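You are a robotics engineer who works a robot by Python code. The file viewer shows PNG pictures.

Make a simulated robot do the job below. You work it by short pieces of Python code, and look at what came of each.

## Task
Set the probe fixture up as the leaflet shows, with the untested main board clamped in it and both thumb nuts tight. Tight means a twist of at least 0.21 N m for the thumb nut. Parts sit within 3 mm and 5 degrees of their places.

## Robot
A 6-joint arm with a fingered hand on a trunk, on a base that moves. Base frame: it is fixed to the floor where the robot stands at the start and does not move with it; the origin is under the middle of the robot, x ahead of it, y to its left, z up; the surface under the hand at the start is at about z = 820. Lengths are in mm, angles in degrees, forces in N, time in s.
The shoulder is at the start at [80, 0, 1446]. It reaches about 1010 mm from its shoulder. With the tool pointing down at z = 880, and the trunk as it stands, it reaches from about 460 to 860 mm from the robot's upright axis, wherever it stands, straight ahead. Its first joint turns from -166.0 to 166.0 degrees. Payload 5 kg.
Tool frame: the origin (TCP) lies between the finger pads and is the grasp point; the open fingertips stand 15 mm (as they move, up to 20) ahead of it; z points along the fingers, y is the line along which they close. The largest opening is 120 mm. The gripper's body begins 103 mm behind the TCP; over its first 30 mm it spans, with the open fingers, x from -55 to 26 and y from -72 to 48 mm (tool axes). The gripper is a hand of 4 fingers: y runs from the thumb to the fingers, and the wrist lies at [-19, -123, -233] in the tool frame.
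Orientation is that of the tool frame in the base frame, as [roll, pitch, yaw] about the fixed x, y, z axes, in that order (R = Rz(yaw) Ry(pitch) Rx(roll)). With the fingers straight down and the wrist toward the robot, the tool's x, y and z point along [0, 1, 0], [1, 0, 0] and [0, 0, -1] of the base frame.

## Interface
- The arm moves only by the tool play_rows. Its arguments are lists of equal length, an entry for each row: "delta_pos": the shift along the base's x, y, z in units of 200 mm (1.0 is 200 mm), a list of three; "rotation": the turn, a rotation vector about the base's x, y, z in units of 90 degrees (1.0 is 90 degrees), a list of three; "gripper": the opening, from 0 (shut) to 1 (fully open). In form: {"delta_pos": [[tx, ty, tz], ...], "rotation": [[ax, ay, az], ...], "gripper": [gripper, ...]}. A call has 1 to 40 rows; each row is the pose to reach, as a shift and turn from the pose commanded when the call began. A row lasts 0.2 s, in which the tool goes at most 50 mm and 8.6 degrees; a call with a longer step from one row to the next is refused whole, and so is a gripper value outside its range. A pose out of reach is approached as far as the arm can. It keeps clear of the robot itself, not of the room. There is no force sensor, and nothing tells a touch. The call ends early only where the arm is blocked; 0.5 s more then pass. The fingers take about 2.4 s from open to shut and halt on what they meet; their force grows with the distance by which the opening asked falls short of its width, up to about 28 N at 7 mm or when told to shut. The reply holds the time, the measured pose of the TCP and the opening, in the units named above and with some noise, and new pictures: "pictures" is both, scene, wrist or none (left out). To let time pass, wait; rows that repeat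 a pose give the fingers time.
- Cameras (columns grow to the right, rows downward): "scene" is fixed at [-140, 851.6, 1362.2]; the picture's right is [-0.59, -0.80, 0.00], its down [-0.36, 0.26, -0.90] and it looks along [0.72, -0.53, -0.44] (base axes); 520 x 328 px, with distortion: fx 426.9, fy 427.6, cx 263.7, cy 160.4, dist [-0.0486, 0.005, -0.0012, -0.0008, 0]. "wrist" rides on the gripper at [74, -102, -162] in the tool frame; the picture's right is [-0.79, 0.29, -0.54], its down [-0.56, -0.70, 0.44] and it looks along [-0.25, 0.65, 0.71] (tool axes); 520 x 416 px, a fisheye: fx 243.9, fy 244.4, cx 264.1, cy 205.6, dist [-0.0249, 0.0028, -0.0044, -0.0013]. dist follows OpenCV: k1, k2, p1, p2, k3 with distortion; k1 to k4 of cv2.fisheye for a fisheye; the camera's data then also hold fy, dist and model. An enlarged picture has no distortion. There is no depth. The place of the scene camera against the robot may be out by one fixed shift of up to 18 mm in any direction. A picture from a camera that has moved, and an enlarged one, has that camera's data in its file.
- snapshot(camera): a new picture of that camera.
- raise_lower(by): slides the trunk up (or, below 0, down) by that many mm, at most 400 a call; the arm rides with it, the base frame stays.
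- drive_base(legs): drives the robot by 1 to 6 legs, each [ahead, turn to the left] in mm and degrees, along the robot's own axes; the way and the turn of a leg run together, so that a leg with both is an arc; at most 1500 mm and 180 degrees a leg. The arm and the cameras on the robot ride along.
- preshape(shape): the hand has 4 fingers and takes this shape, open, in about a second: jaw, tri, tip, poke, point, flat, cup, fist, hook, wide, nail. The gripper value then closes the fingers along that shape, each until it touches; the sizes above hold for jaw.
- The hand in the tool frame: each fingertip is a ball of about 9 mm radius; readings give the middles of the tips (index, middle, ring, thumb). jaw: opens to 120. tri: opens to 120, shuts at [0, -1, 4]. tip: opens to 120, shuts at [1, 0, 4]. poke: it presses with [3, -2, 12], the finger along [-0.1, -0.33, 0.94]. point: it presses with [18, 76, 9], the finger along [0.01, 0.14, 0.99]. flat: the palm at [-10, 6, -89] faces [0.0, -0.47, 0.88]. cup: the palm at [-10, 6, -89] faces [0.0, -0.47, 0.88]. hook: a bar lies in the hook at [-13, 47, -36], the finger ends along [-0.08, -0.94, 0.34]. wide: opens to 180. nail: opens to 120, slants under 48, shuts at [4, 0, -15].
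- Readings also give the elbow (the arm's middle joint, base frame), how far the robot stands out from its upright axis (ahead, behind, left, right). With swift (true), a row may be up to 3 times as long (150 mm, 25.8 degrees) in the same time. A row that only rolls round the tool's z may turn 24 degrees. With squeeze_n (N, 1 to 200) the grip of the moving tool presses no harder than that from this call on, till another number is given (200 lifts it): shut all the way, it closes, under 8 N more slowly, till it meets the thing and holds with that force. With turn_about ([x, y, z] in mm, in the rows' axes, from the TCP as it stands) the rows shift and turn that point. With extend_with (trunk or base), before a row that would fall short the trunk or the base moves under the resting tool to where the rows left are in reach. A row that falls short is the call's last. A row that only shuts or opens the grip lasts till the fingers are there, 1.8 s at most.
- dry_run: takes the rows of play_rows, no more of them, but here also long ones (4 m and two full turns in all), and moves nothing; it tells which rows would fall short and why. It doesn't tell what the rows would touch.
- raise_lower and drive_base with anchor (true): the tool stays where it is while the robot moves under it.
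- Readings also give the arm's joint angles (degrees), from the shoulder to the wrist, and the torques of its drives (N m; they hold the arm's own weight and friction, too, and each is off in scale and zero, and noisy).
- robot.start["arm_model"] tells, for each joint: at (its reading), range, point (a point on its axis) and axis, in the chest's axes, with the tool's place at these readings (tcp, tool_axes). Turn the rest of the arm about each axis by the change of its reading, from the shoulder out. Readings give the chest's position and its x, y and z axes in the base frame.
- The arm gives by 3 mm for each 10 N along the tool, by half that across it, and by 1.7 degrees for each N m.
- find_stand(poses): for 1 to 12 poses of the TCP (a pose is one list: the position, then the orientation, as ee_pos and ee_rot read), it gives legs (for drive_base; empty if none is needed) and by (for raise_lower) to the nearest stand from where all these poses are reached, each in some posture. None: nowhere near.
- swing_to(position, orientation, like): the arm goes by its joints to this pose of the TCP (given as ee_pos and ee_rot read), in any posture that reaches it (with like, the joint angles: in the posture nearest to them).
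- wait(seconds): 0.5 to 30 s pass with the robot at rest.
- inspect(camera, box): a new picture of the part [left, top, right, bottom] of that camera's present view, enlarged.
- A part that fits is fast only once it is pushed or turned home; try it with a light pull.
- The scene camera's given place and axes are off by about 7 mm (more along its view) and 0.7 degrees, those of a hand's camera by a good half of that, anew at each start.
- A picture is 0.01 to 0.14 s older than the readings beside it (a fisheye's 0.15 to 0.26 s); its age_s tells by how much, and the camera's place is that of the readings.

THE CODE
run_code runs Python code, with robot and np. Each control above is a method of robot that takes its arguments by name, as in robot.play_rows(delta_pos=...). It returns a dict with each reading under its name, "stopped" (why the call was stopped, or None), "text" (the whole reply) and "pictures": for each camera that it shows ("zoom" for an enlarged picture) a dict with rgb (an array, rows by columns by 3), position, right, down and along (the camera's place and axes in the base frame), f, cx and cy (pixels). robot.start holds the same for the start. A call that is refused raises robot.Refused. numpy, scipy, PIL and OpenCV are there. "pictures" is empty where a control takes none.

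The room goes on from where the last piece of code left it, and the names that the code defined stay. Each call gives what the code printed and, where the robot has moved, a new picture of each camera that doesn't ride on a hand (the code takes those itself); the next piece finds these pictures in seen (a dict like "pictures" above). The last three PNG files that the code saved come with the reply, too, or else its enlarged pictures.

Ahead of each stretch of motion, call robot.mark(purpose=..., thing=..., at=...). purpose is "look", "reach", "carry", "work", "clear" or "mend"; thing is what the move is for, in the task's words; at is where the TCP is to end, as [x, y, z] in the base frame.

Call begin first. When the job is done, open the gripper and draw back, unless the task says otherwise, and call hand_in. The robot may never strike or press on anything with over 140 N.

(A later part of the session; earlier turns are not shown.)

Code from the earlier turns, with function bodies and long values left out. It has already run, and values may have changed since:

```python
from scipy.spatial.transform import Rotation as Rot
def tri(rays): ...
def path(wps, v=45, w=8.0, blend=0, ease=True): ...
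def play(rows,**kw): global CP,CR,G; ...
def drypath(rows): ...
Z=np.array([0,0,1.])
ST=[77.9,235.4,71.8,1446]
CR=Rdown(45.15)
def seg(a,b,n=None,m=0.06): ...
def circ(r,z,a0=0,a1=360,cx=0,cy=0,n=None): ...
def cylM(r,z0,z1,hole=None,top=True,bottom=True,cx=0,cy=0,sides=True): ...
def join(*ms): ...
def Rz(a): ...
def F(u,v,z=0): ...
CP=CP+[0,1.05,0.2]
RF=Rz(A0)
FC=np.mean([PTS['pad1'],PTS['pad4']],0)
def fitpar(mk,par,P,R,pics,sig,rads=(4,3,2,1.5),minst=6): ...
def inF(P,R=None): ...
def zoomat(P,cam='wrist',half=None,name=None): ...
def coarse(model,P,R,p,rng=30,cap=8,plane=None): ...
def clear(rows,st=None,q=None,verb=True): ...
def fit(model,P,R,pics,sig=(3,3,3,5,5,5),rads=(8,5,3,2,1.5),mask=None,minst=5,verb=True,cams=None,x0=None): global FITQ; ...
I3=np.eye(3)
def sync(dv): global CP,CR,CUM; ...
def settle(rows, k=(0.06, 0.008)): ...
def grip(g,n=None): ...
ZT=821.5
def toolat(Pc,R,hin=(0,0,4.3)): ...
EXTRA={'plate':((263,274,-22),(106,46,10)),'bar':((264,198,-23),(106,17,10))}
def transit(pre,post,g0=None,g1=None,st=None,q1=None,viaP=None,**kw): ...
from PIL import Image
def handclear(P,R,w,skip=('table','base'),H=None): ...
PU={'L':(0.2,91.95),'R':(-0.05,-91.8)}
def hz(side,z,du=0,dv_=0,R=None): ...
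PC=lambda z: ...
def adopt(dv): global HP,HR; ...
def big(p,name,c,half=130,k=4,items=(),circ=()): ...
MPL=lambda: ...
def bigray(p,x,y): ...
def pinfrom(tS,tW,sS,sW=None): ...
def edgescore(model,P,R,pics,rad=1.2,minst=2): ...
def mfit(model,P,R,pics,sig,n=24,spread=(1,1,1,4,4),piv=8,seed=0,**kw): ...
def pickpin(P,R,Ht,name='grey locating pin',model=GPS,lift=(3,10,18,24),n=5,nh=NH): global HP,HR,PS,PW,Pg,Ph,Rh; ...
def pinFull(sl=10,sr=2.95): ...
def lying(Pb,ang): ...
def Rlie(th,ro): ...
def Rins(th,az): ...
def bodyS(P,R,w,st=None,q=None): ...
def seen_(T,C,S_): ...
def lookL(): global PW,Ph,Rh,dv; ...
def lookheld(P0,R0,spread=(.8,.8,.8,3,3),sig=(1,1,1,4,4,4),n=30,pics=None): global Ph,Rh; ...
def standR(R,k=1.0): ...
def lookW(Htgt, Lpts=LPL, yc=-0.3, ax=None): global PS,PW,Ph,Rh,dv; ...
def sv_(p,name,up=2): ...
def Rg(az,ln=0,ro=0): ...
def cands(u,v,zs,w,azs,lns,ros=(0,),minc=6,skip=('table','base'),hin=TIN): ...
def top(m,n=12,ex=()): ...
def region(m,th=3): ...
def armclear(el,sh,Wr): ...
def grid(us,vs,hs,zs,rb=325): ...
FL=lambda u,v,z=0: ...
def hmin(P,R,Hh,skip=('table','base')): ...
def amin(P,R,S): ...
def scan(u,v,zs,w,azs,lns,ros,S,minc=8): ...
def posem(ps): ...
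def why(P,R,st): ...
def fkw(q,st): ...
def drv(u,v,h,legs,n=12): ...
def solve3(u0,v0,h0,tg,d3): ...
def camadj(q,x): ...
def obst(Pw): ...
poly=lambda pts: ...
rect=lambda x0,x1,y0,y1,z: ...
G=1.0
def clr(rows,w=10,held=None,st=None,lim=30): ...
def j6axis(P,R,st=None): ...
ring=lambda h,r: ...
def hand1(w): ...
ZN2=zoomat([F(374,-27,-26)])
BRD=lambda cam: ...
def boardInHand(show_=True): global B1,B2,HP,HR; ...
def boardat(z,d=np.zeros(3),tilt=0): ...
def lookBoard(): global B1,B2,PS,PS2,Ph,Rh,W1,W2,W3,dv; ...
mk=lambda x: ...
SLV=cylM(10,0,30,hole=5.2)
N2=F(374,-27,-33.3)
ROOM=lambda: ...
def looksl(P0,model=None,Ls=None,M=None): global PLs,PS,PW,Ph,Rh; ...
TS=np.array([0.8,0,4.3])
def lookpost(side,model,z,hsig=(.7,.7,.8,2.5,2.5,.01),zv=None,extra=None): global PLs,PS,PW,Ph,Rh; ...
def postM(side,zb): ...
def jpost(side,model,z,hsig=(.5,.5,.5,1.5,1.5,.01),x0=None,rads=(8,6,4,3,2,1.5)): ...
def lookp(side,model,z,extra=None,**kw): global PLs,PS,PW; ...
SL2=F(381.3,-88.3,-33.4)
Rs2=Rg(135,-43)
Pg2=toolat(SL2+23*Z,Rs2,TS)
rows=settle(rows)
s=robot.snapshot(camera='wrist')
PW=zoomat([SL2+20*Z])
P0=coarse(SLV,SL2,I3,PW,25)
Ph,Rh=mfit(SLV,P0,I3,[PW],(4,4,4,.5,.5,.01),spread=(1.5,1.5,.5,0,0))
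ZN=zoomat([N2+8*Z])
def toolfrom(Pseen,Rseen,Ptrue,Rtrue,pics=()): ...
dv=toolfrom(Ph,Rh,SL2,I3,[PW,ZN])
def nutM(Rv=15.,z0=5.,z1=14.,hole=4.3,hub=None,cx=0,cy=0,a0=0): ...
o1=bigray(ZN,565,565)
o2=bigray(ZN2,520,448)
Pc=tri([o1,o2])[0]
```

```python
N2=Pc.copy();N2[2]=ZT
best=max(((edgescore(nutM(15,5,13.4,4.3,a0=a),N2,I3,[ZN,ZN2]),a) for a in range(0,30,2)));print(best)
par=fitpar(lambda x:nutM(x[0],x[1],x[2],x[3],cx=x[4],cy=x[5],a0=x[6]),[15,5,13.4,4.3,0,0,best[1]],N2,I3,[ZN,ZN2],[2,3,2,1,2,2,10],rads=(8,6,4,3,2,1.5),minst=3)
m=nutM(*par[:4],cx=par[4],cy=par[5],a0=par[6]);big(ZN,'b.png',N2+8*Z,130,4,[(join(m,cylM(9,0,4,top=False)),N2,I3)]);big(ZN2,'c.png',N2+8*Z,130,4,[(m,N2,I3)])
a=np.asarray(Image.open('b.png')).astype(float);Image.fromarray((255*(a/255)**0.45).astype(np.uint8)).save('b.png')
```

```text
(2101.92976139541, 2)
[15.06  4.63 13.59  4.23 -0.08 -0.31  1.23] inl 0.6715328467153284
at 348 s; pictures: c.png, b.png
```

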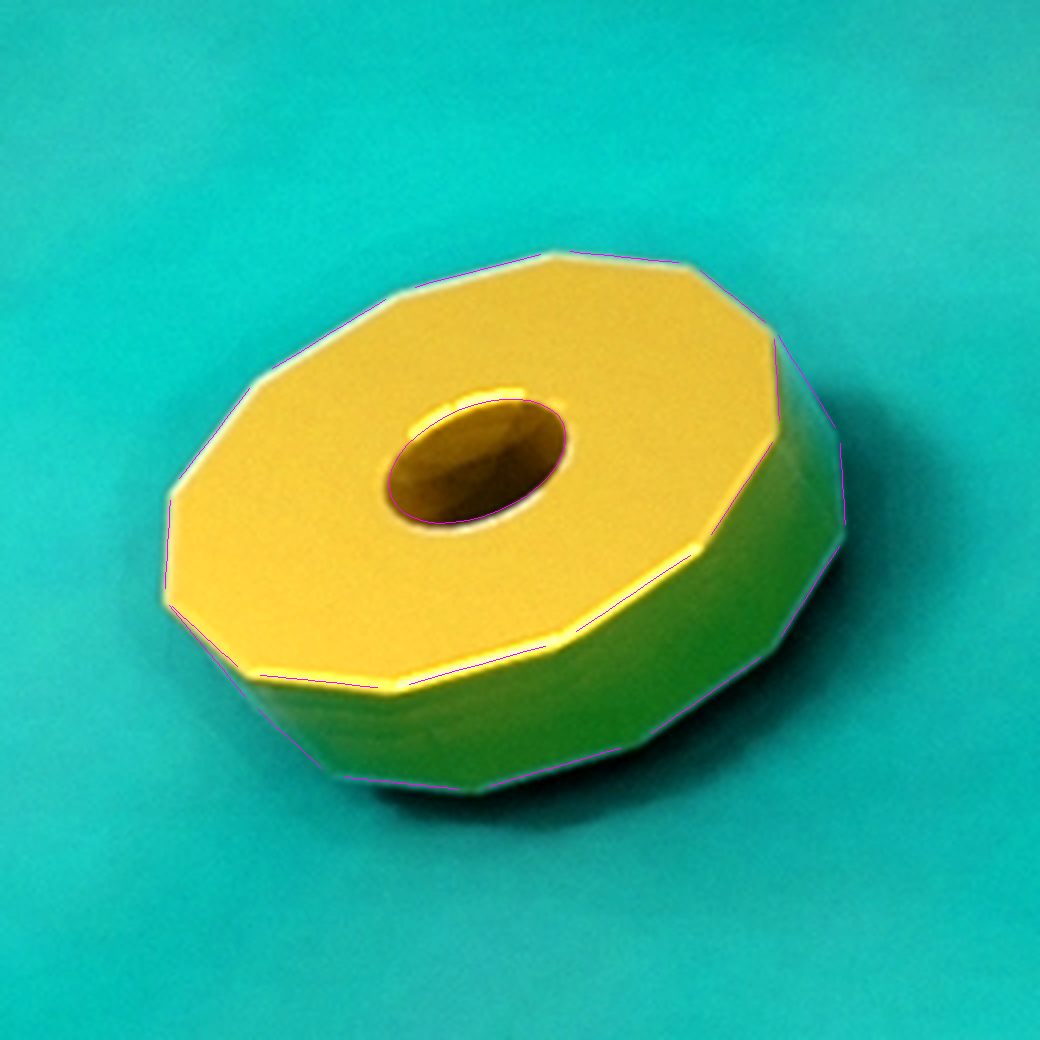

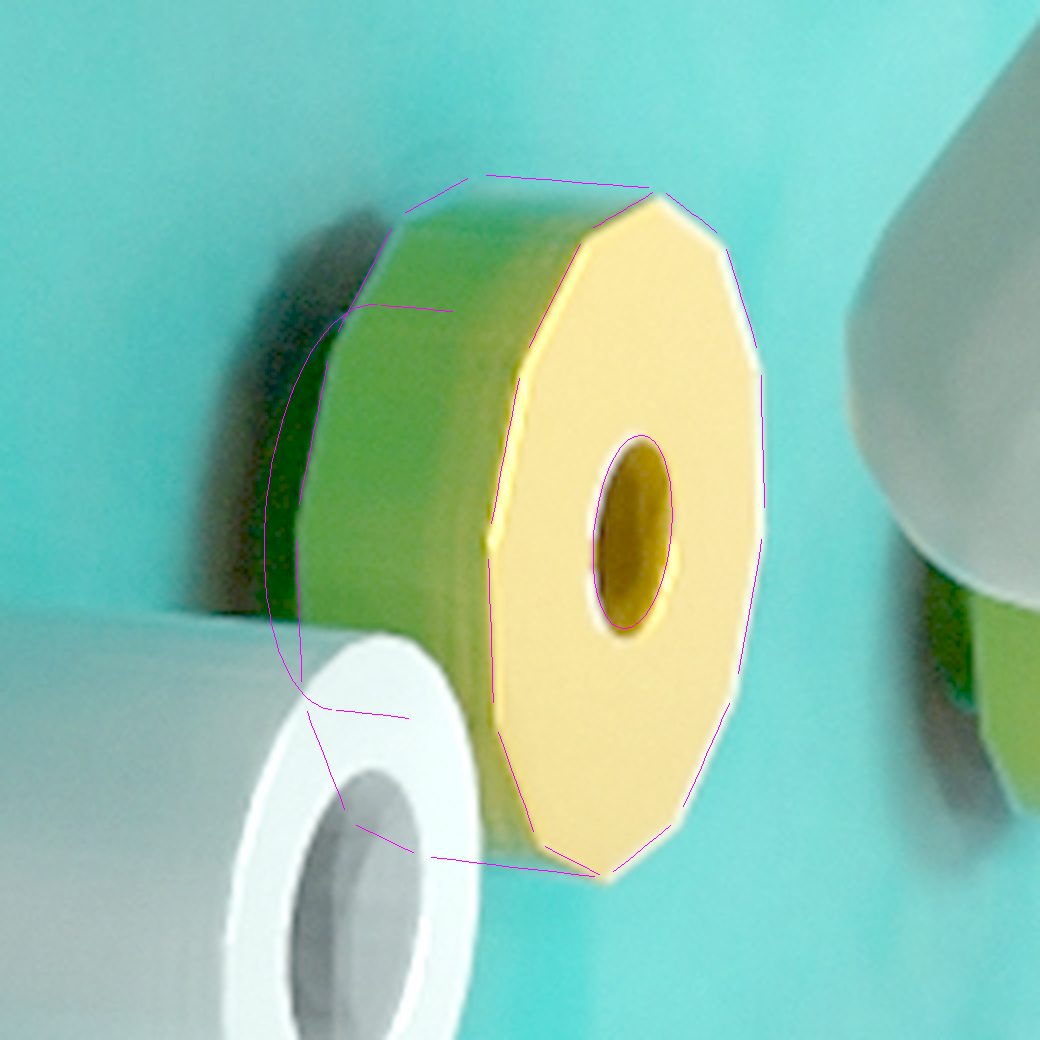

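```python
N2=N2+[par[4],par[5],0];N2A=par[6];NUT=nutM(15,5,14,4.25)
sync(dv)
Pg2=toolat(SL2+23*Z,Rs2,TS)
rows=settle(path([(Pg2+RF@[0,-2,12],Rs2,G,14),(Pg2,Rs2,G,8)],blend=0.3));clr(rows,w=42);play(rows)
def lookrel(model,Pt,Rt=I3,c=20,sig=(3,3,3,.5,.5,.01),more=()):
    global PW,Ph,Rh
    PW=zoomat([Pt+c*Z]);P0=coarse(model,Pt,Rt,PW,25)
    Ph,Rh=mfit(model,P0,Rt,[PW],sig,n=12,spread=(1,1,.5,0,0));Ph,Rh=fit(model,Ph,Rh,[PW],sig=sig,minst=2,rads=(2,1.5));print(inF(Ph,Rh))
    big(PW,'a.png',Pt+c*Z,200,2,[(model,Ph,Rh)]);return toolfrom(Ph,Rh,Pt,Rt,[PW])
dv=lookrel(SLV,SL2);print('pinch pt in tool',CR.T@(Ph+23*Rh[:,2]-CP))
```

```text
{'table': (13.7, 6, 15), 'sleeve2': (5.9, 6, 15), 'bstand': (9.3, 5, 16), 'nut2': (17.0, 5, 0)}
t 349.8 stop None pos [800.6, 215.1, 845.2] err [-1.65  1.38 -2.88] rerr [0.38 0.63 0.64] w 40.8
  q [-9.6, 40.3, 0.0, 56.0, 46.6, -65.8, -118.7] tq [-1.82, 29.89, 0.75, 10.78, 1.54, 0.63, 0.11] chest [298.1, -474.9, 1314.6] tips [[0.1, 29.5, 5.0], [-12.2, -4.1, -55.8], [-33.0, -8.1, -66.5], [-0.4, -30.4, 4.2]]
1315.35 [15.59 -0.97 19.39] [-39.    0.5 -42. ]
1314.15 [15.58 -0.95 19.41] [-39.    0.5 -42. ]
1313.49 [15.61 -0.99 19.35] [-39.    0.5 -42. ]
1311.9 [15.6  -0.99 19.36] [-39.    0.5 -42. ]
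fit d [ 0.02 -0.05  0.01 -0.08 -0.09  0.  ] sd [0.09 0.42 0.15 0.21 0.17 0.01] n [245] inl 0.99
uvz [381.63 -89.41 -31.51] rot [-0.39 -0.53 -5.84]
tool true-cmd [-0.2   0.91 -1.87  0.36  0.55 -0.  ]
pinch pt in tool [-0.06 -0.75  2.53]
at 350 s; pictures: scene, a.png
```

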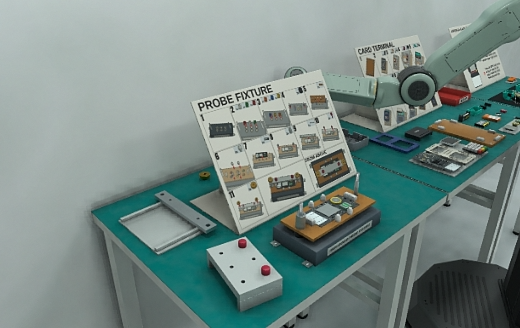

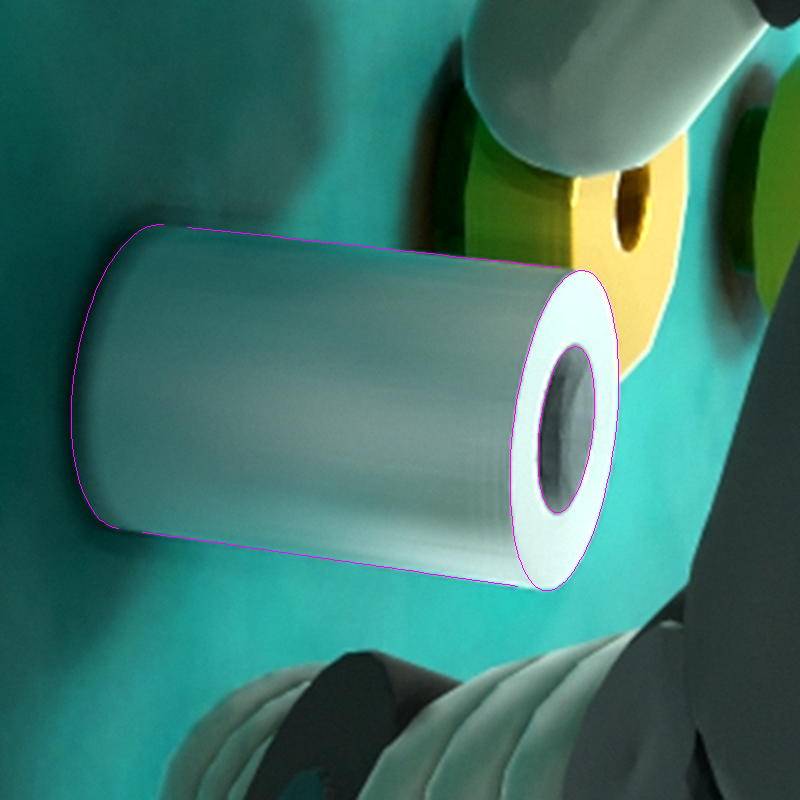

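```python
sync(dv);Pg=toolat(SL2+23*Z,CR,TS)
play([((CP+Pg)/2,CR,34/120),(Pg,CR,27/120)])
grip(0,6)
dv=lookrel(SLV,SL2,sig=(3,3,3,3,3,.01));print('pinch pt in tool',CR.T@(Ph+23*Rh[:,2]-CP),'axis',CR.T@Rh[:,2])
```

```text
t 350.7 stop None pos [801.0, 214.8, 847.0] err [-1.28  1.11 -1.09] rerr [0.03 0.08 0.64] w 31.6
  q [-9.5, 40.3, 0.0, 56.2, 46.6, -66.0, -118.6] tq [-1.75, 30.81, 0.85, 10.94, 1.52, 0.59, 0.17] chest [298.1, -474.9, 1314.6] tips [[0.5, 24.3, 5.2], [-10.9, -5.3, -55.6], [-33.0, -8.1, -66.5], [0.5, -23.5, 2.9]]
t 352.4 stop None pos [800.9, 214.8, 846.9] err [-1.38  1.11 -1.19] rerr [0.03 0.08 0.64] w 16.3
  q [-9.5, 40.3, 0.0, 56.2, 46.6, -66.0, -118.6] tq [-1.82, 30.41, 0.79, 11.08, 1.5, 0.54, 0.19] chest [298.0, -474.9, 1314.6] tips [[1.7, 15.4, 5.3], [-10.7, -4.8, -61.7], [-32.2, -8.2, -71.4], [0.6, -17.5, 3.3]]
1087.13 [17.02 -1.15 19.75] [-39.1   2.  -41.9]
1086.92 [17.04 -1.18 19.7 ] [-39.1   2.  -41.9]
1086.92 [17.03 -1.17 19.72] [-39.1   2.  -41.9]
1086.52 [17.04 -1.12 19.74] [-39.1   2.  -41.9]
fit d [-0.01 -0.1   0.03 -0.02 -0.   -0.  ] sd [0.09 0.38 0.15 0.25 0.19 0.01] n [206] inl 0.97
uvz [380.96 -89.98 -32.74] rot [-0.98 -0.97 -5.84]
tool true-cmd [ 0.63  1.29 -0.65  0.93  1.02 -0.  ]
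pinch pt in tool [ 1.37 -0.39  2.86] axis [-0.68  0.04 -0.73]
at 352 s; pictures: scene, a.png
```

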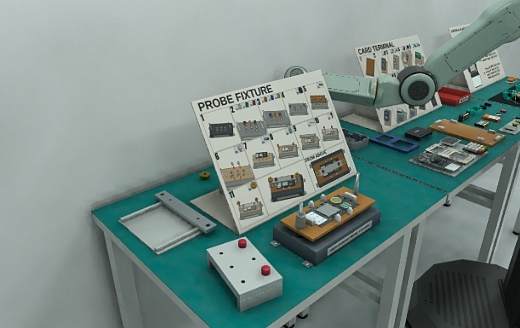

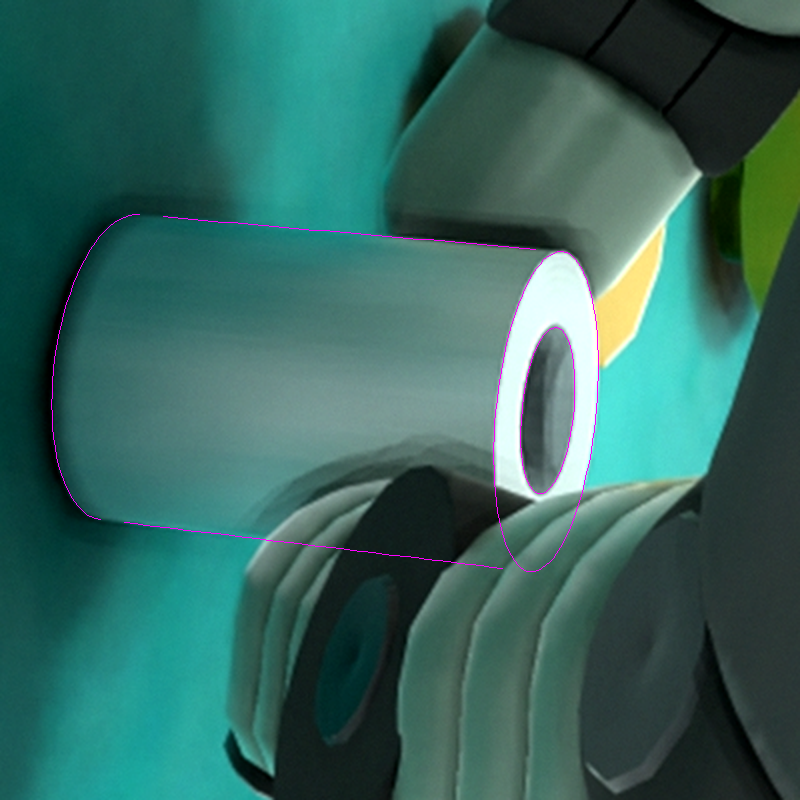

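```python
HP=CR.T@(Ph-CP);HR=CR.T@Rh;R0=standR(CR);EXTRA.pop('sleeve2')
Hs=np.array([np.r_[HP+HR@[0,0,h],10.5] for h in (9,15,21)])
for az in (30,45,60,75,90,150,165,180):
    R=Rz(az-135)@R0;P=hz('R',23,R=R)[0];c=handclear(P,R,30,skip=());k=sorted(c,key=c.get)[:4]
    print(az,[(a,c[a]) for a in k],why(P,R,ST),'|',why(hz('R',90,R=R)[0],R,ST))
```

```text
30 [('postR', 6.0), ('stopR', 9.0), ('plateF', 15.3), ('boardF', 16.3)] table 160@0 q[ -65   45   57  -58 -110   34] | table 172@0 q[ -65   47   64  -61 -115   25]
45 [('postR', 5.9), ('stopR', 6.6), ('boardF', 13.9), ('plateF', 15.7)] table 117@0 q[ -67   37   72  -58 -103   20] | table 132@0 q[ -67   40   78  -60 -108   12]
60 [('postR', 5.9), ('stopR', 6.1), ('boardF', 12.2), ('plateF', 16.5)] table 84@0 q[-67  29  86 -54 -95   8] | table 100@0 q[ -67   33   91  -55 -100    0]
75 [('postR', 5.8), ('stopR', 6.1), ('boardF', 11.5), ('plateF', 17.2)] table 59@0 q[-66  22  97 -47 -86  -5] | table 75@0 q[-66  27 102 -47 -93 -12]
90 [('postR', 5.7), ('stopR', 6.1), ('boardF', 11.2), ('plateF', 17.3)] table 42@0 q[-63  17 105 -36 -78 -19] | table 57@0 q[-63  22 111 -35 -87 -25]
150 [('postR', 5.4), ('stopR', 7.2), ('boardF', 14.8), ('plateF', 15.3)] table 33@0 q[-38  13 111  33 -78 -89] | table 46@0 q[-38  18 117  33 -87 -83]
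165 [('postR', 5.3), ('stopR', 10.2), ('plateF', 15.3), ('boardF', 18.3)] table 44@0 q[ -33   17  105   46  -87 -103] | table 58@0 q[-33  22 110  46 -94 -96]
180 [('postR', 5.3), ('stopR', 12.3), ('plateF', 15.3), ('boardF', 21.3)] table 61@0 q[ -31   23   96   55  -97 -115] | table 77@0 q[ -31   27  101   56 -103 -107]
at 352 s; pictures: none, as the robot has not moved
```

```python
Rp=Rz(62-135)@R0
pre=[(CP+8*Z,CR,0,10),(CP+RF@[0,-10,32],CR,0,22),(CP+RF@[5,-55,50],Rg(132,-40),0,32),(CP+RF@[5,-125,72],Rg(131,-38),0,40)]
post=[hz('R',105,R=Rp),hz('R',83.5,R=Rp)+(14,)]
best=None
for via in ([(F(370,-230,220),Rg(125,-35)),(F(120,-150,260),Rg(90,-40))],[(F(330,-420,100),Rg(135,-40)),(F(30,-330,130),Rg(80,-43))]):
    rows=transit(pre,post,0,0,viaP=via,margin=35,held=Hs,keepup=0.05,w=20)
    rows=settle(rows);clr(rows,w=20,held=Hs,lim=35);b,qs,e=clear(rows);print(len(rows),drypath(rows))
    print([tuple((RF.T@(r_[0]-FC)).round().astype(int).tolist()) for r_ in rows[::2]]);print('tilt',[int(np.degrees(np.arccos((r_[1]@HR)[2,2]))) for r_ in rows[::2]])
    if best is None: best=rows
rowsA,rowsB=best,rows
```

```text
plan cost 540.0 lim 0.0 len 631.0 {'leaf': 34.1, 'wall': 30.6, 'leafsup': 34.8}
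{'leaf': (32.9, 7, 60), 'wall': (31.0, 5, 79), 'leafsup': (27.5, 4, 14), 'postR': (18.9, 23, 15), 'table': (16.1, 0, 15), 'bstand': (15.6, 0, 17), 'nut2': (25.4, 0, 0), 'H:leaf': (31.1, 12, 0), 'H:postR': (-0.5, 23, 0), 'H:table': (1.7, 0, 0), 'H:bstand': (23.7, 2, 0)}
clear {'wall': (29.0, 5, 101), 'leafsup': (27.5, 3, 60), 'postR': (16.6, 23, 15), 'table': (18.7, 0, 15), 'bstand': (19.8, 0, 17), 'nut2': (29.7, 0, 0)} ikerr 0.0001 qend [-67.  32.   0.  92. -54. -99.  -1.] J6 min -104.0
24 every row is in reach
[(380, -90, -1), (381, -115, 31), (385, -182, 55), (391, -204, 114), (380, -180, 199), (333, -151, 268), (254, -126, 293), (170, -110, 269), (95, -100, 222), (28, -93, 162), (-1, -91, 116), (-1, -91, 110)]
code287:9: RuntimeWarning: invalid value encountered in arccos
  print([tuple((RF.T@(r_[0]-FC)).round().astype(int).tolist()) for r_ in rows[::2]]);print('tilt',[int(np.degrees(np.arccos((r_[1]@HR)[2,2]))) for r_ in rows[::2]])
Traceback (most recent call last):
  File "code287", line 9, in <module>
    print([tuple((RF.T@(r_[0]-FC)).round().astype(int).tolist()) for r_ in rows[::2]]);print('tilt',[int(np.degrees(np.arccos((r_[1]@HR)[2,2]))) for r_ in rows[::2]])
                                                                                                     ~~~^^^^^^^^^^^^^^^^^^^^^^^^^^^^^^^^^^^^^^^^
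ValueError: cannot convert float NaN to integer
at 352 s; pictures: scene
```

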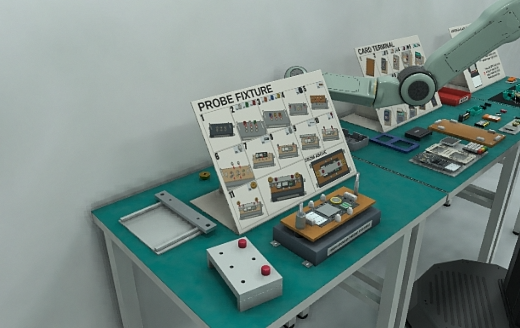

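```python
print('tilt',[int(np.degrees(np.arccos(min(1,(r_[1]@HR)[2,2])))) for r_ in rows[::2]])
robot.mark(purpose='carry',thing='second grey sleeve',at=[float(x) for x in hz('R',23,R=Rp)[0]])
play(rows)
s=robot.snapshot(camera='wrist');Image.fromarray(np.asarray(s['pictures']['wrist']['rgb']).astype(np.uint8)).resize((1040,832)).save('c.png')
c=CP+CR@HP+8*Z;PS=zoomat([c],'scene');PW=zoomat([c]);it=[(SLV,CP+CR@HP,CR@HR),(postM('R',83),np.zeros(3),I3)];big(PS,'a.png',c,130,3,it);big(PW,'b.png',c,200,2,it)
```

```text
tilt [1, 1, 4, 7, 8, 6, 4, 5, 5, 2, 0, 0]
t 357.6 stop None pos [420.6, 174.3, 963.1] err [-3.35  0.45 -1.23] rerr [-0.31  0.33  1.06] w 16.2
  q [-67.1, 31.4, 0.0, 92.4, -53.6, -98.1, -1.3] tq [-1.97, 26.57, 0.64, 9.82, -1.28, 0.79, 0.17] chest [297.9, -474.8, 1314.6] tips [[1.7, 15.4, 5.3], [-11.8, -3.1, -70.5], [-32.8, -4.1, -77.1], [0.6, -17.5, 3.3]]
at 358 s; pictures: scene, c.png, a.png, b.png
```

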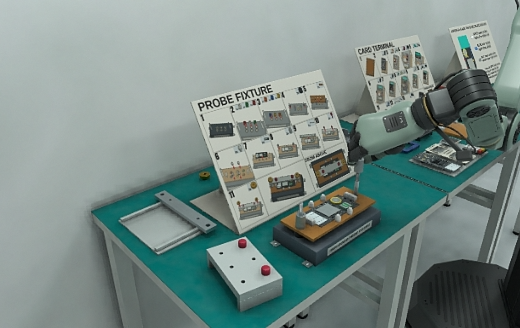

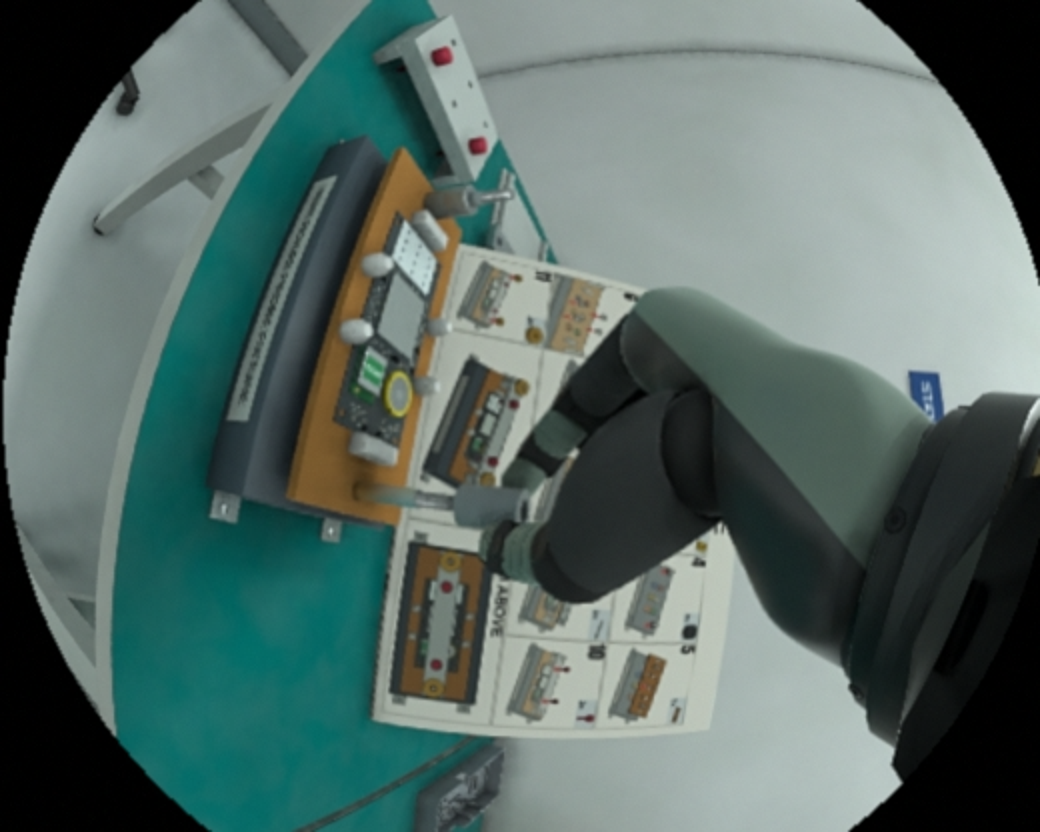

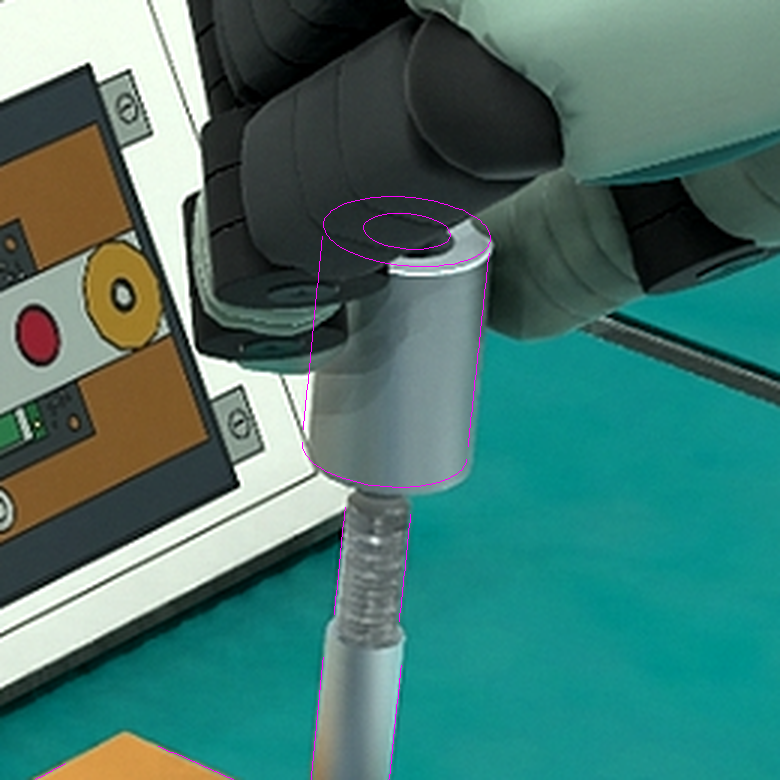

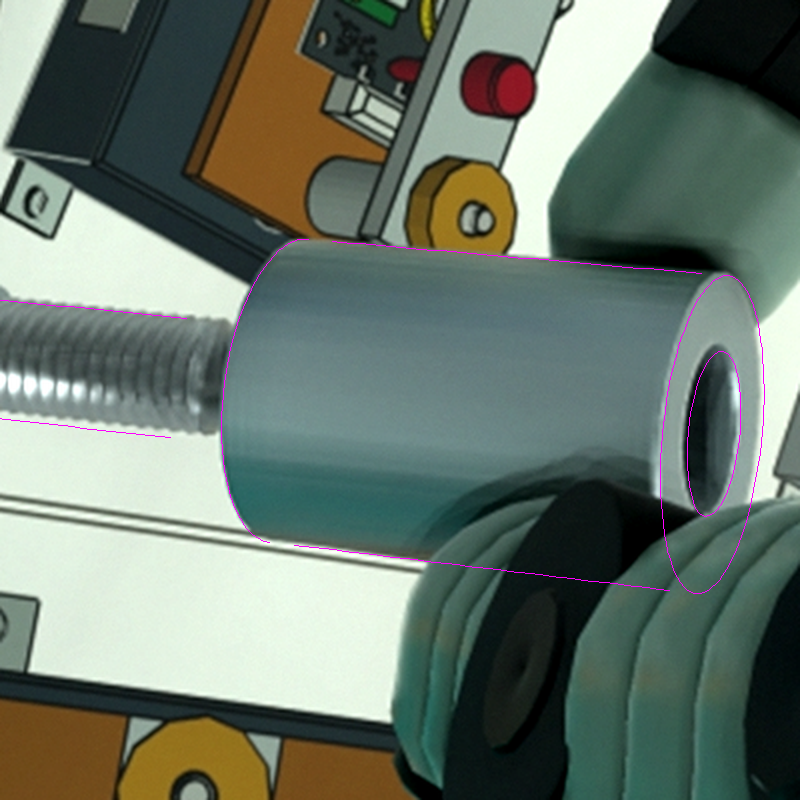

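```python
dv=lookp('R',SLV,77.85,extra=[[F(0,92,50),F(0,92,78)]],hsig=(.8,.8,.8,1.5,1.5,.01),rads=(12,10,8,6,4,3,2,1.5))
```

```text
tool [-1.42 -0.01 -0.36 -0.72  0.29  0.53] in hand [-0.04  0.41  0.71  0.28 -0.23 -0.  ] sd [0.12 0.05 0.11 0.04 0.05 0.05 0.08 0.1  0.13 0.29 0.22 0.01] n [186, 392, 290, 135, 95, 146] inl 0.87
seen uvz [ -0.97 -91.84  82.67] rot [ -0.99  -0.45 -78.51]
seen: base [-0.92 -0.04  4.82] axis [0.3 1. ]
at 358 s; pictures: a.png, b.png, c.png
```

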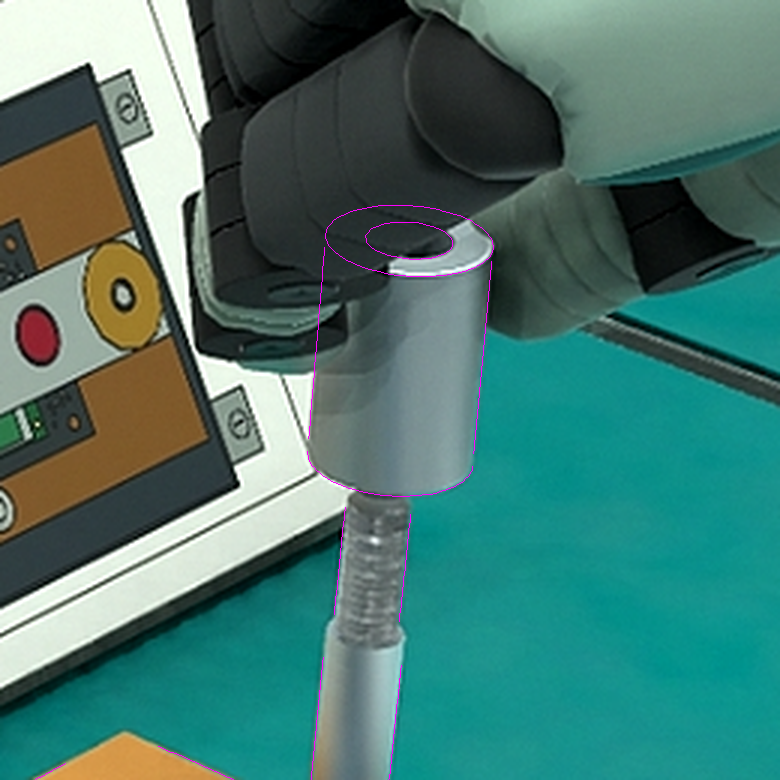

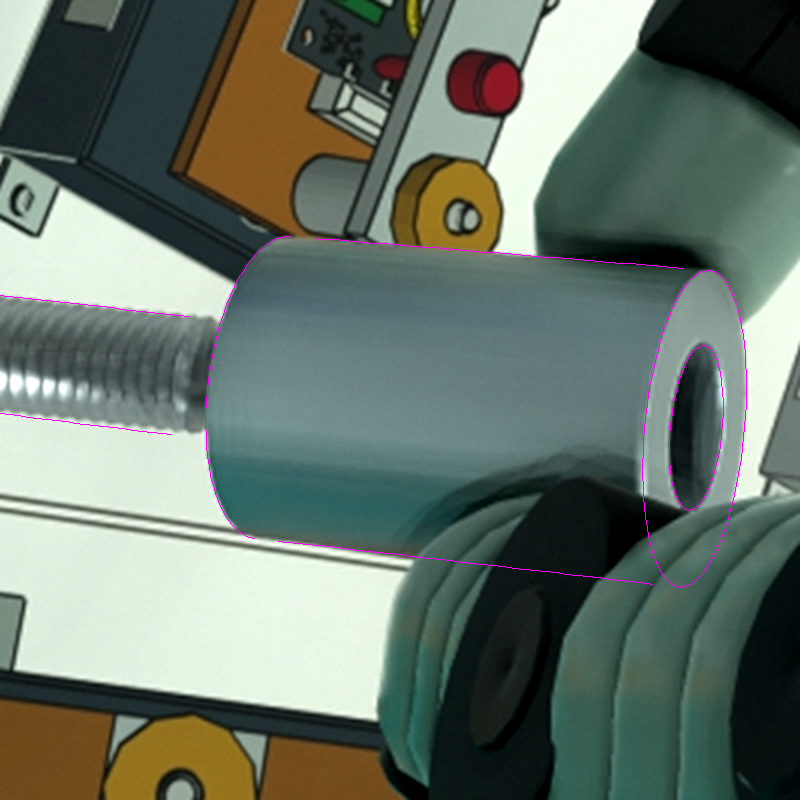

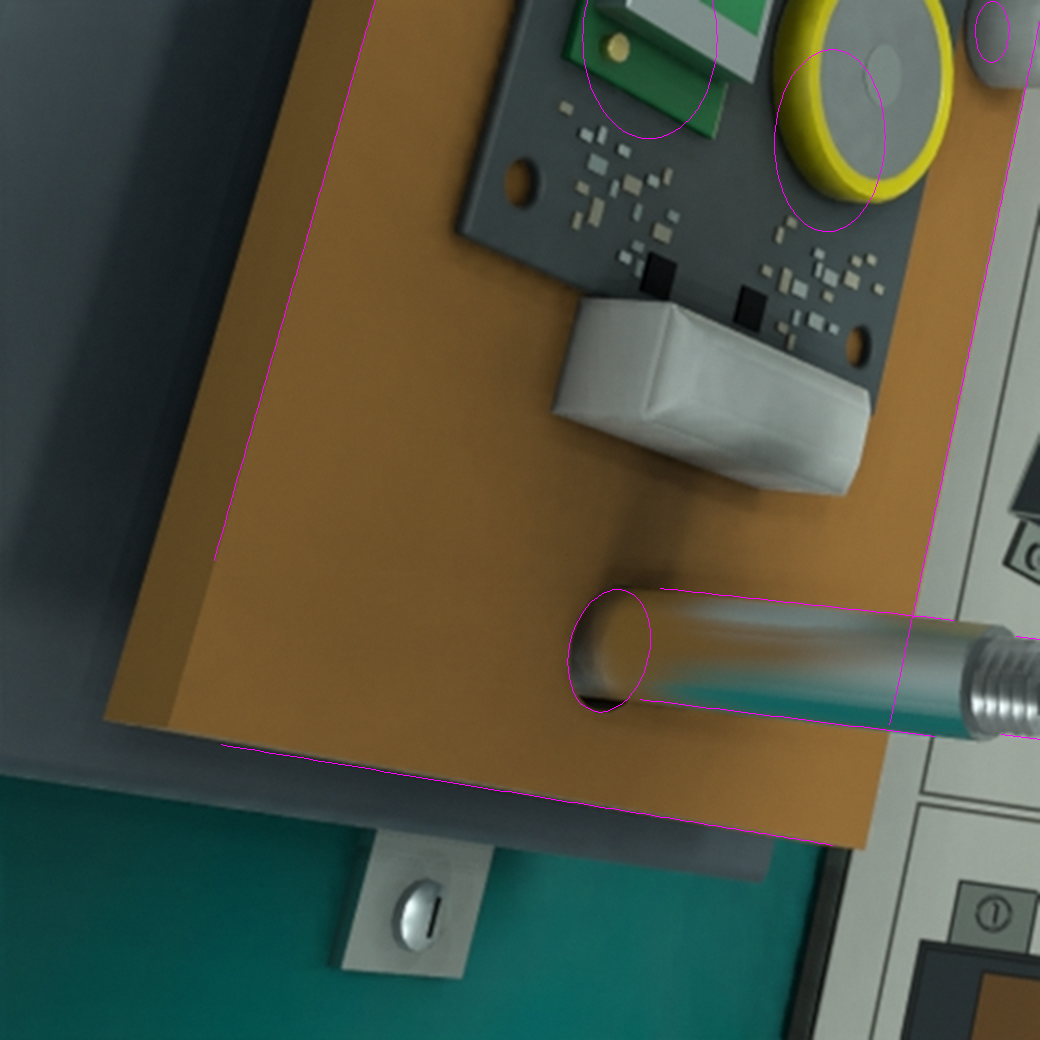

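```python
adopt(dv);R1=standR(CR,0.7)
rows=settle([hz('R',z,du=-0.2,R=R1) for z in (80.5,77,72,66,61)])
play(rows)
dv=lookp('R',SLV,57.8,extra=[[F(0,92,50),F(0,92,78)]])
```

```text
t 359.2 stop None pos [423.7, 174.3, 942.4] err [0.51 0.67 0.08] rerr [ 0.17 -0.26  0.47] w 16.3
  q [-67.0, 29.7, 0.0, 91.1, -53.6, -96.0, 1.2] tq [-1.65, 25.58, 0.83, 10.37, -1.31, 0.9, 0.2] chest [297.9, -474.8, 1314.6] tips [[1.7, 15.4, 5.3], [-11.8, -3.1, -70.5], [-32.8, -4.1, -77.1], [0.6, -17.5, 3.3]]
tool [ 0.53  0.31  0.67 -0.18 -0.1  -0.06] in hand [-0.1   0.04  0.05 -0.08 -0.08  0.  ] sd [0.14 0.04 0.12 0.04 0.05 0.05 0.08 0.11 0.14 0.31 0.23 0.01] n [182, 355, 230, 112, 145, 130] inl 0.86
seen uvz [  0.45 -91.65  61.71] rot [ -0.32  -0.41 -78.52]
seen: base [0.5  0.15 3.91] axis [-0.1  0.5]
at 359 s; pictures: scene, a.png, b.png, c.png
```

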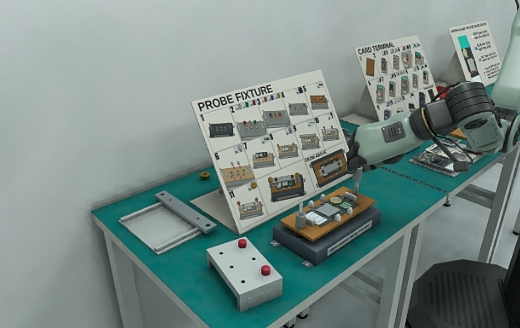

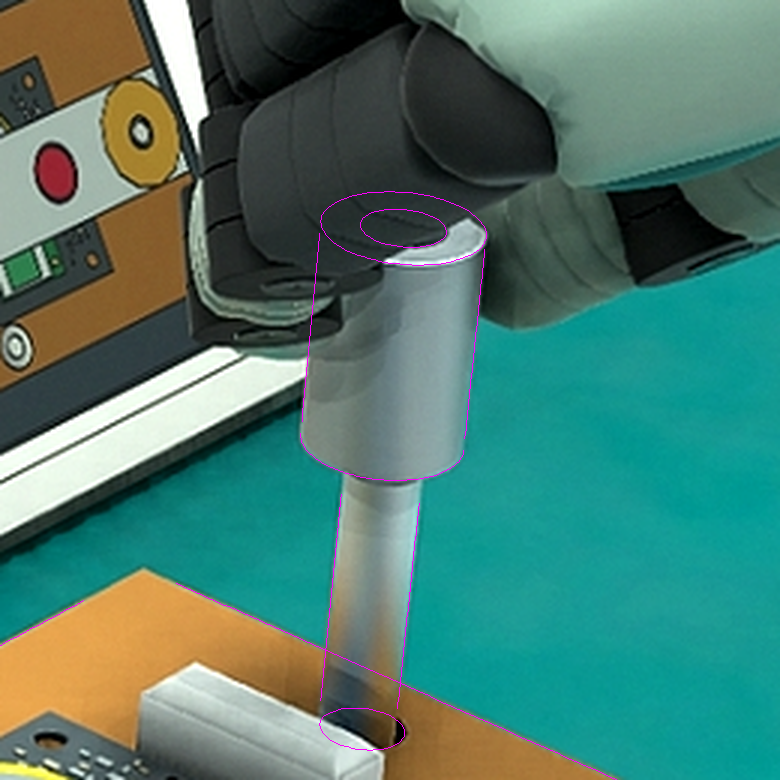

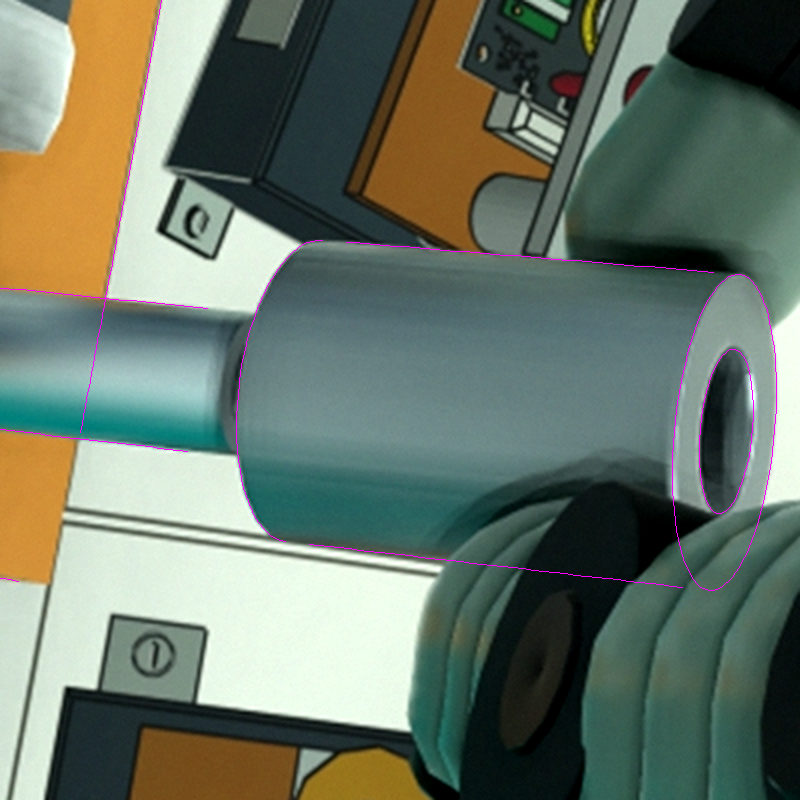

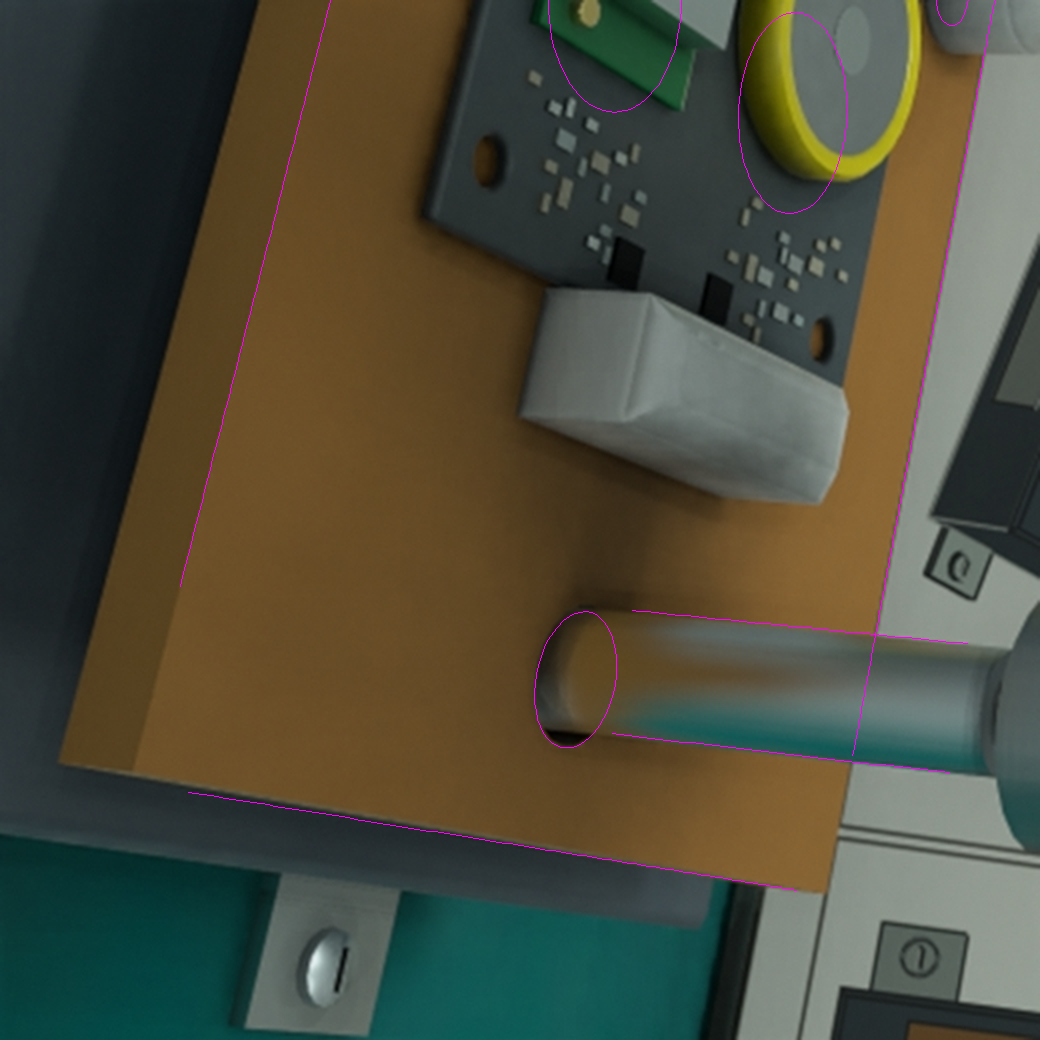

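```python
adopt(dv)
rows=settle([hz('R',z,du=0.3,dv_=0.05) for z in (60,58,55,51)])
play(rows)
dv=lookp('R',SLV,20.1,extra=[[F(0,92,50),F(0,92,78)]])
```

```text
t 360.5 stop None pos [421.4, 174.0, 931.7] err [-2.12  0.18 -0.57] rerr [ 0.36 -0.16  0.53] w 16.5
  q [-67.0, 29.2, 0.0, 90.0, -53.5, -95.1, 2.5] tq [-1.34, 25.4, 0.77, 10.62, -1.3, 0.93, 0.22] chest [297.8, -474.8, 1314.6] tips [[1.7, 15.4, 5.3], [-11.8, -3.1, -70.5], [-32.8, -4.1, -77.1], [1.2, -18.0, 3.4]]
tool [ 0.2   0.2   0.17  0.07 -0.14 -0.12] in hand [ 0.3   0.06 -0.18  0.3   0.35 -0.  ] sd [0.16 0.04 0.13 0.04 0.06 0.06 0.08 0.11 0.15 0.3  0.23 0.01] n [181, 300, 211, 118, 171, 139] inl 0.90
seen uvz [  0.26 -91.34  51.1 ] rot [ -0.48  -0.16 -78.82]
seen: base [ 0.31  0.46 31.  ] axis [0.2 0.4]
at 361 s; pictures: scene, a.png, b.png, c.png
```

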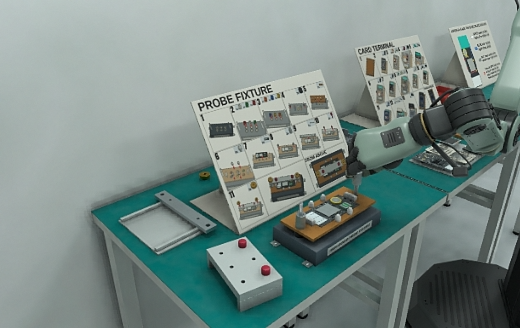

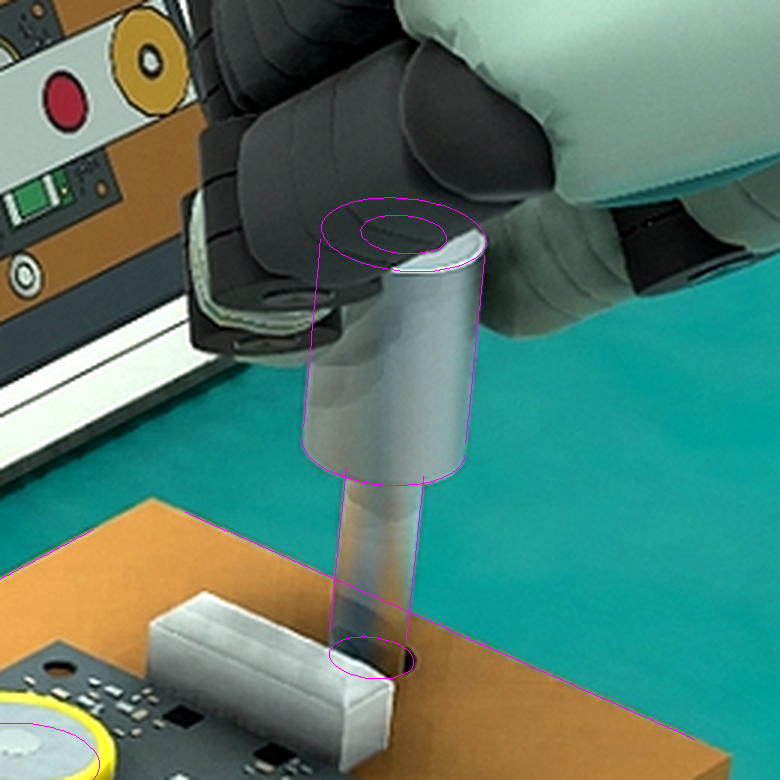

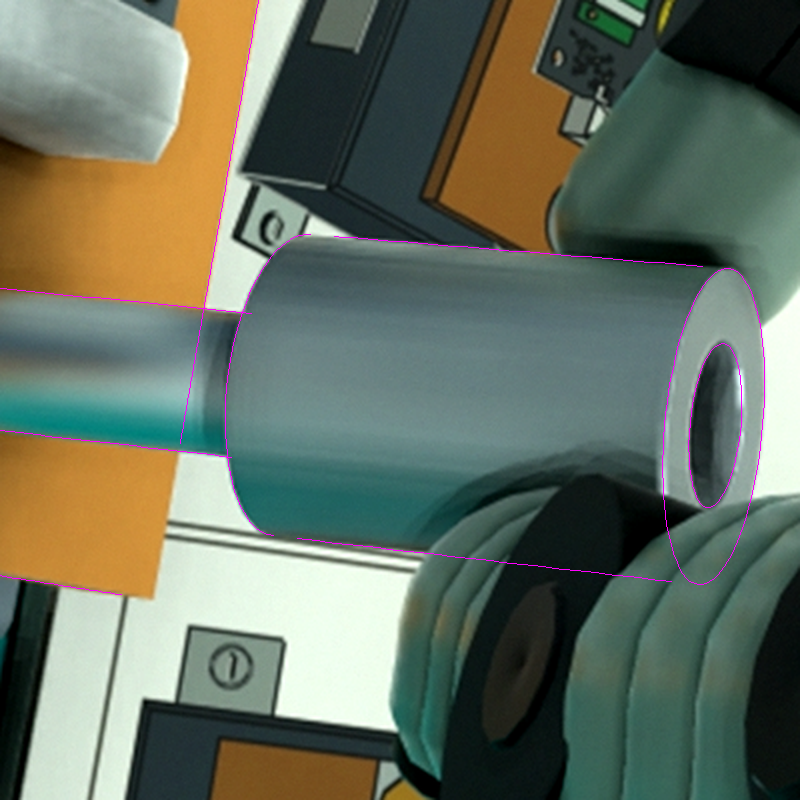

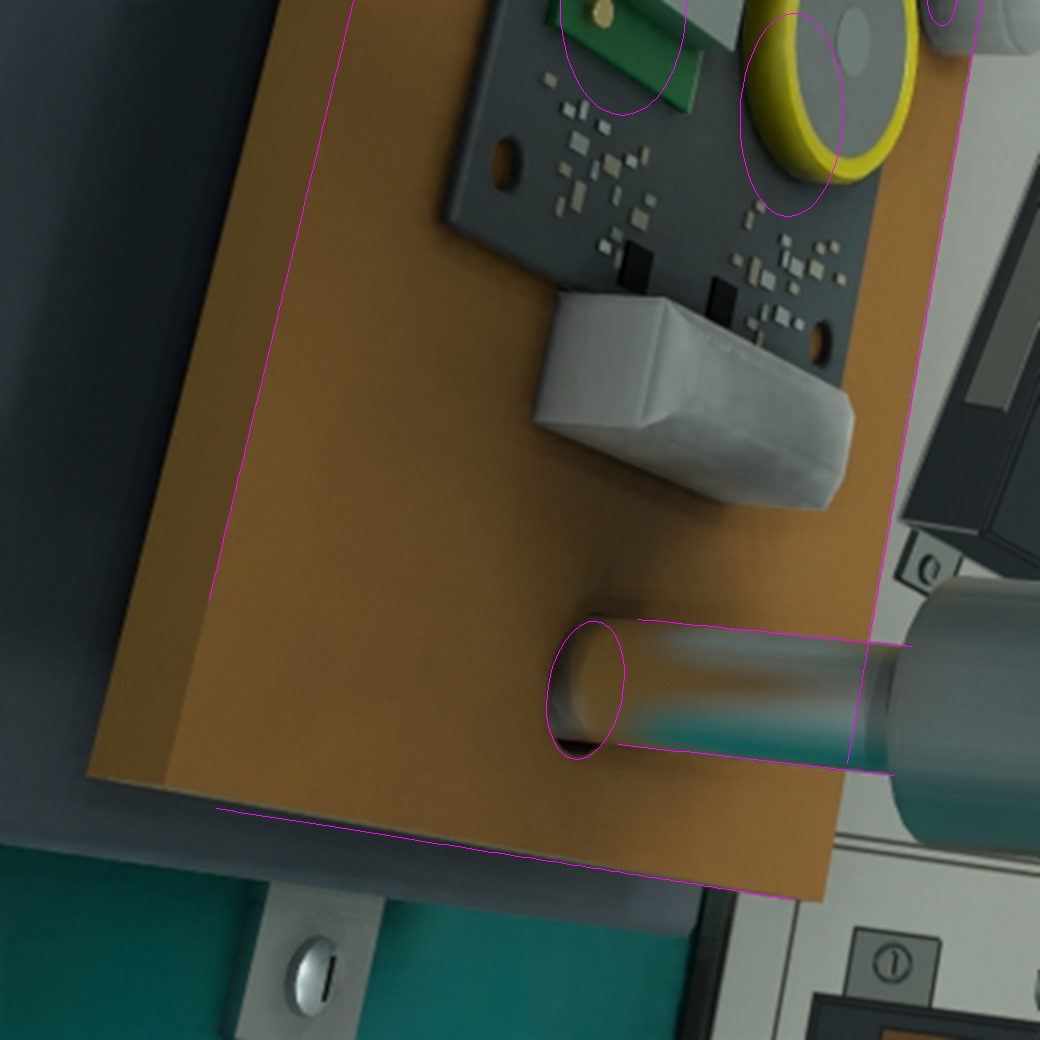

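```python
adopt(dv)
rows=[hz('R',z,du=0.2,dv_=0.2) for z in (47,41,34,28,24,22.3)]
play(rows);robot.mark(purpose='clear',thing='second grey sleeve',at=[float(x) for x in CP+55*Z]);grip(32/120)
EXTRA['slvR']=((0,-91.8,35),(9,9,15))
PS=zoomat([F(0,-92,40)],'scene');big(PS,'a.png',F(0,-92,40),130,3,[(SLV,F(*PU['R'],20.1),I3)])
PW=zoomat([F(0,-92,40)]);big(PW,'b.png',F(0,-92,40),200,2,[(SLV,F(*PU['R'],20.1),I3)])
```

```text
t 362.0 stop None pos [422.8, 173.8, 903.1] err [-0.84  0.05 -0.54] rerr [ 0.29 -0.02  0.65] w 16.6
  q [-67.1, 27.7, 0.0, 87.5, -53.3, -92.7, 5.8] tq [-1.59, 24.87, 0.84, 10.43, -1.37, 0.79, 0.2] chest [298.0, -474.8, 1314.6] tips [[1.7, 15.4, 5.3], [-11.8, -3.1, -70.5], [-32.8, -4.1, -77.1], [1.2, -18.0, 3.4]]
t 363.7 stop None pos [422.6, 174.0, 903.0] err [-1.04  0.25 -0.64] rerr [ 0.29 -0.02  0.65] w 32.2
  q [-67.1, 27.7, 0.0, 87.5, -53.3, -92.7, 5.8] tq [-1.88, 25.09, 0.61, 10.36, -1.41, 0.69, 0.18] chest [297.9, -474.8, 1314.6] tips [[0.0, 24.9, 5.3], [-11.2, -4.3, -57.4], [-32.5, -8.4, -65.9], [-0.1, -26.1, 2.2]]
at 364 s; pictures: scene, a.png, b.png
```

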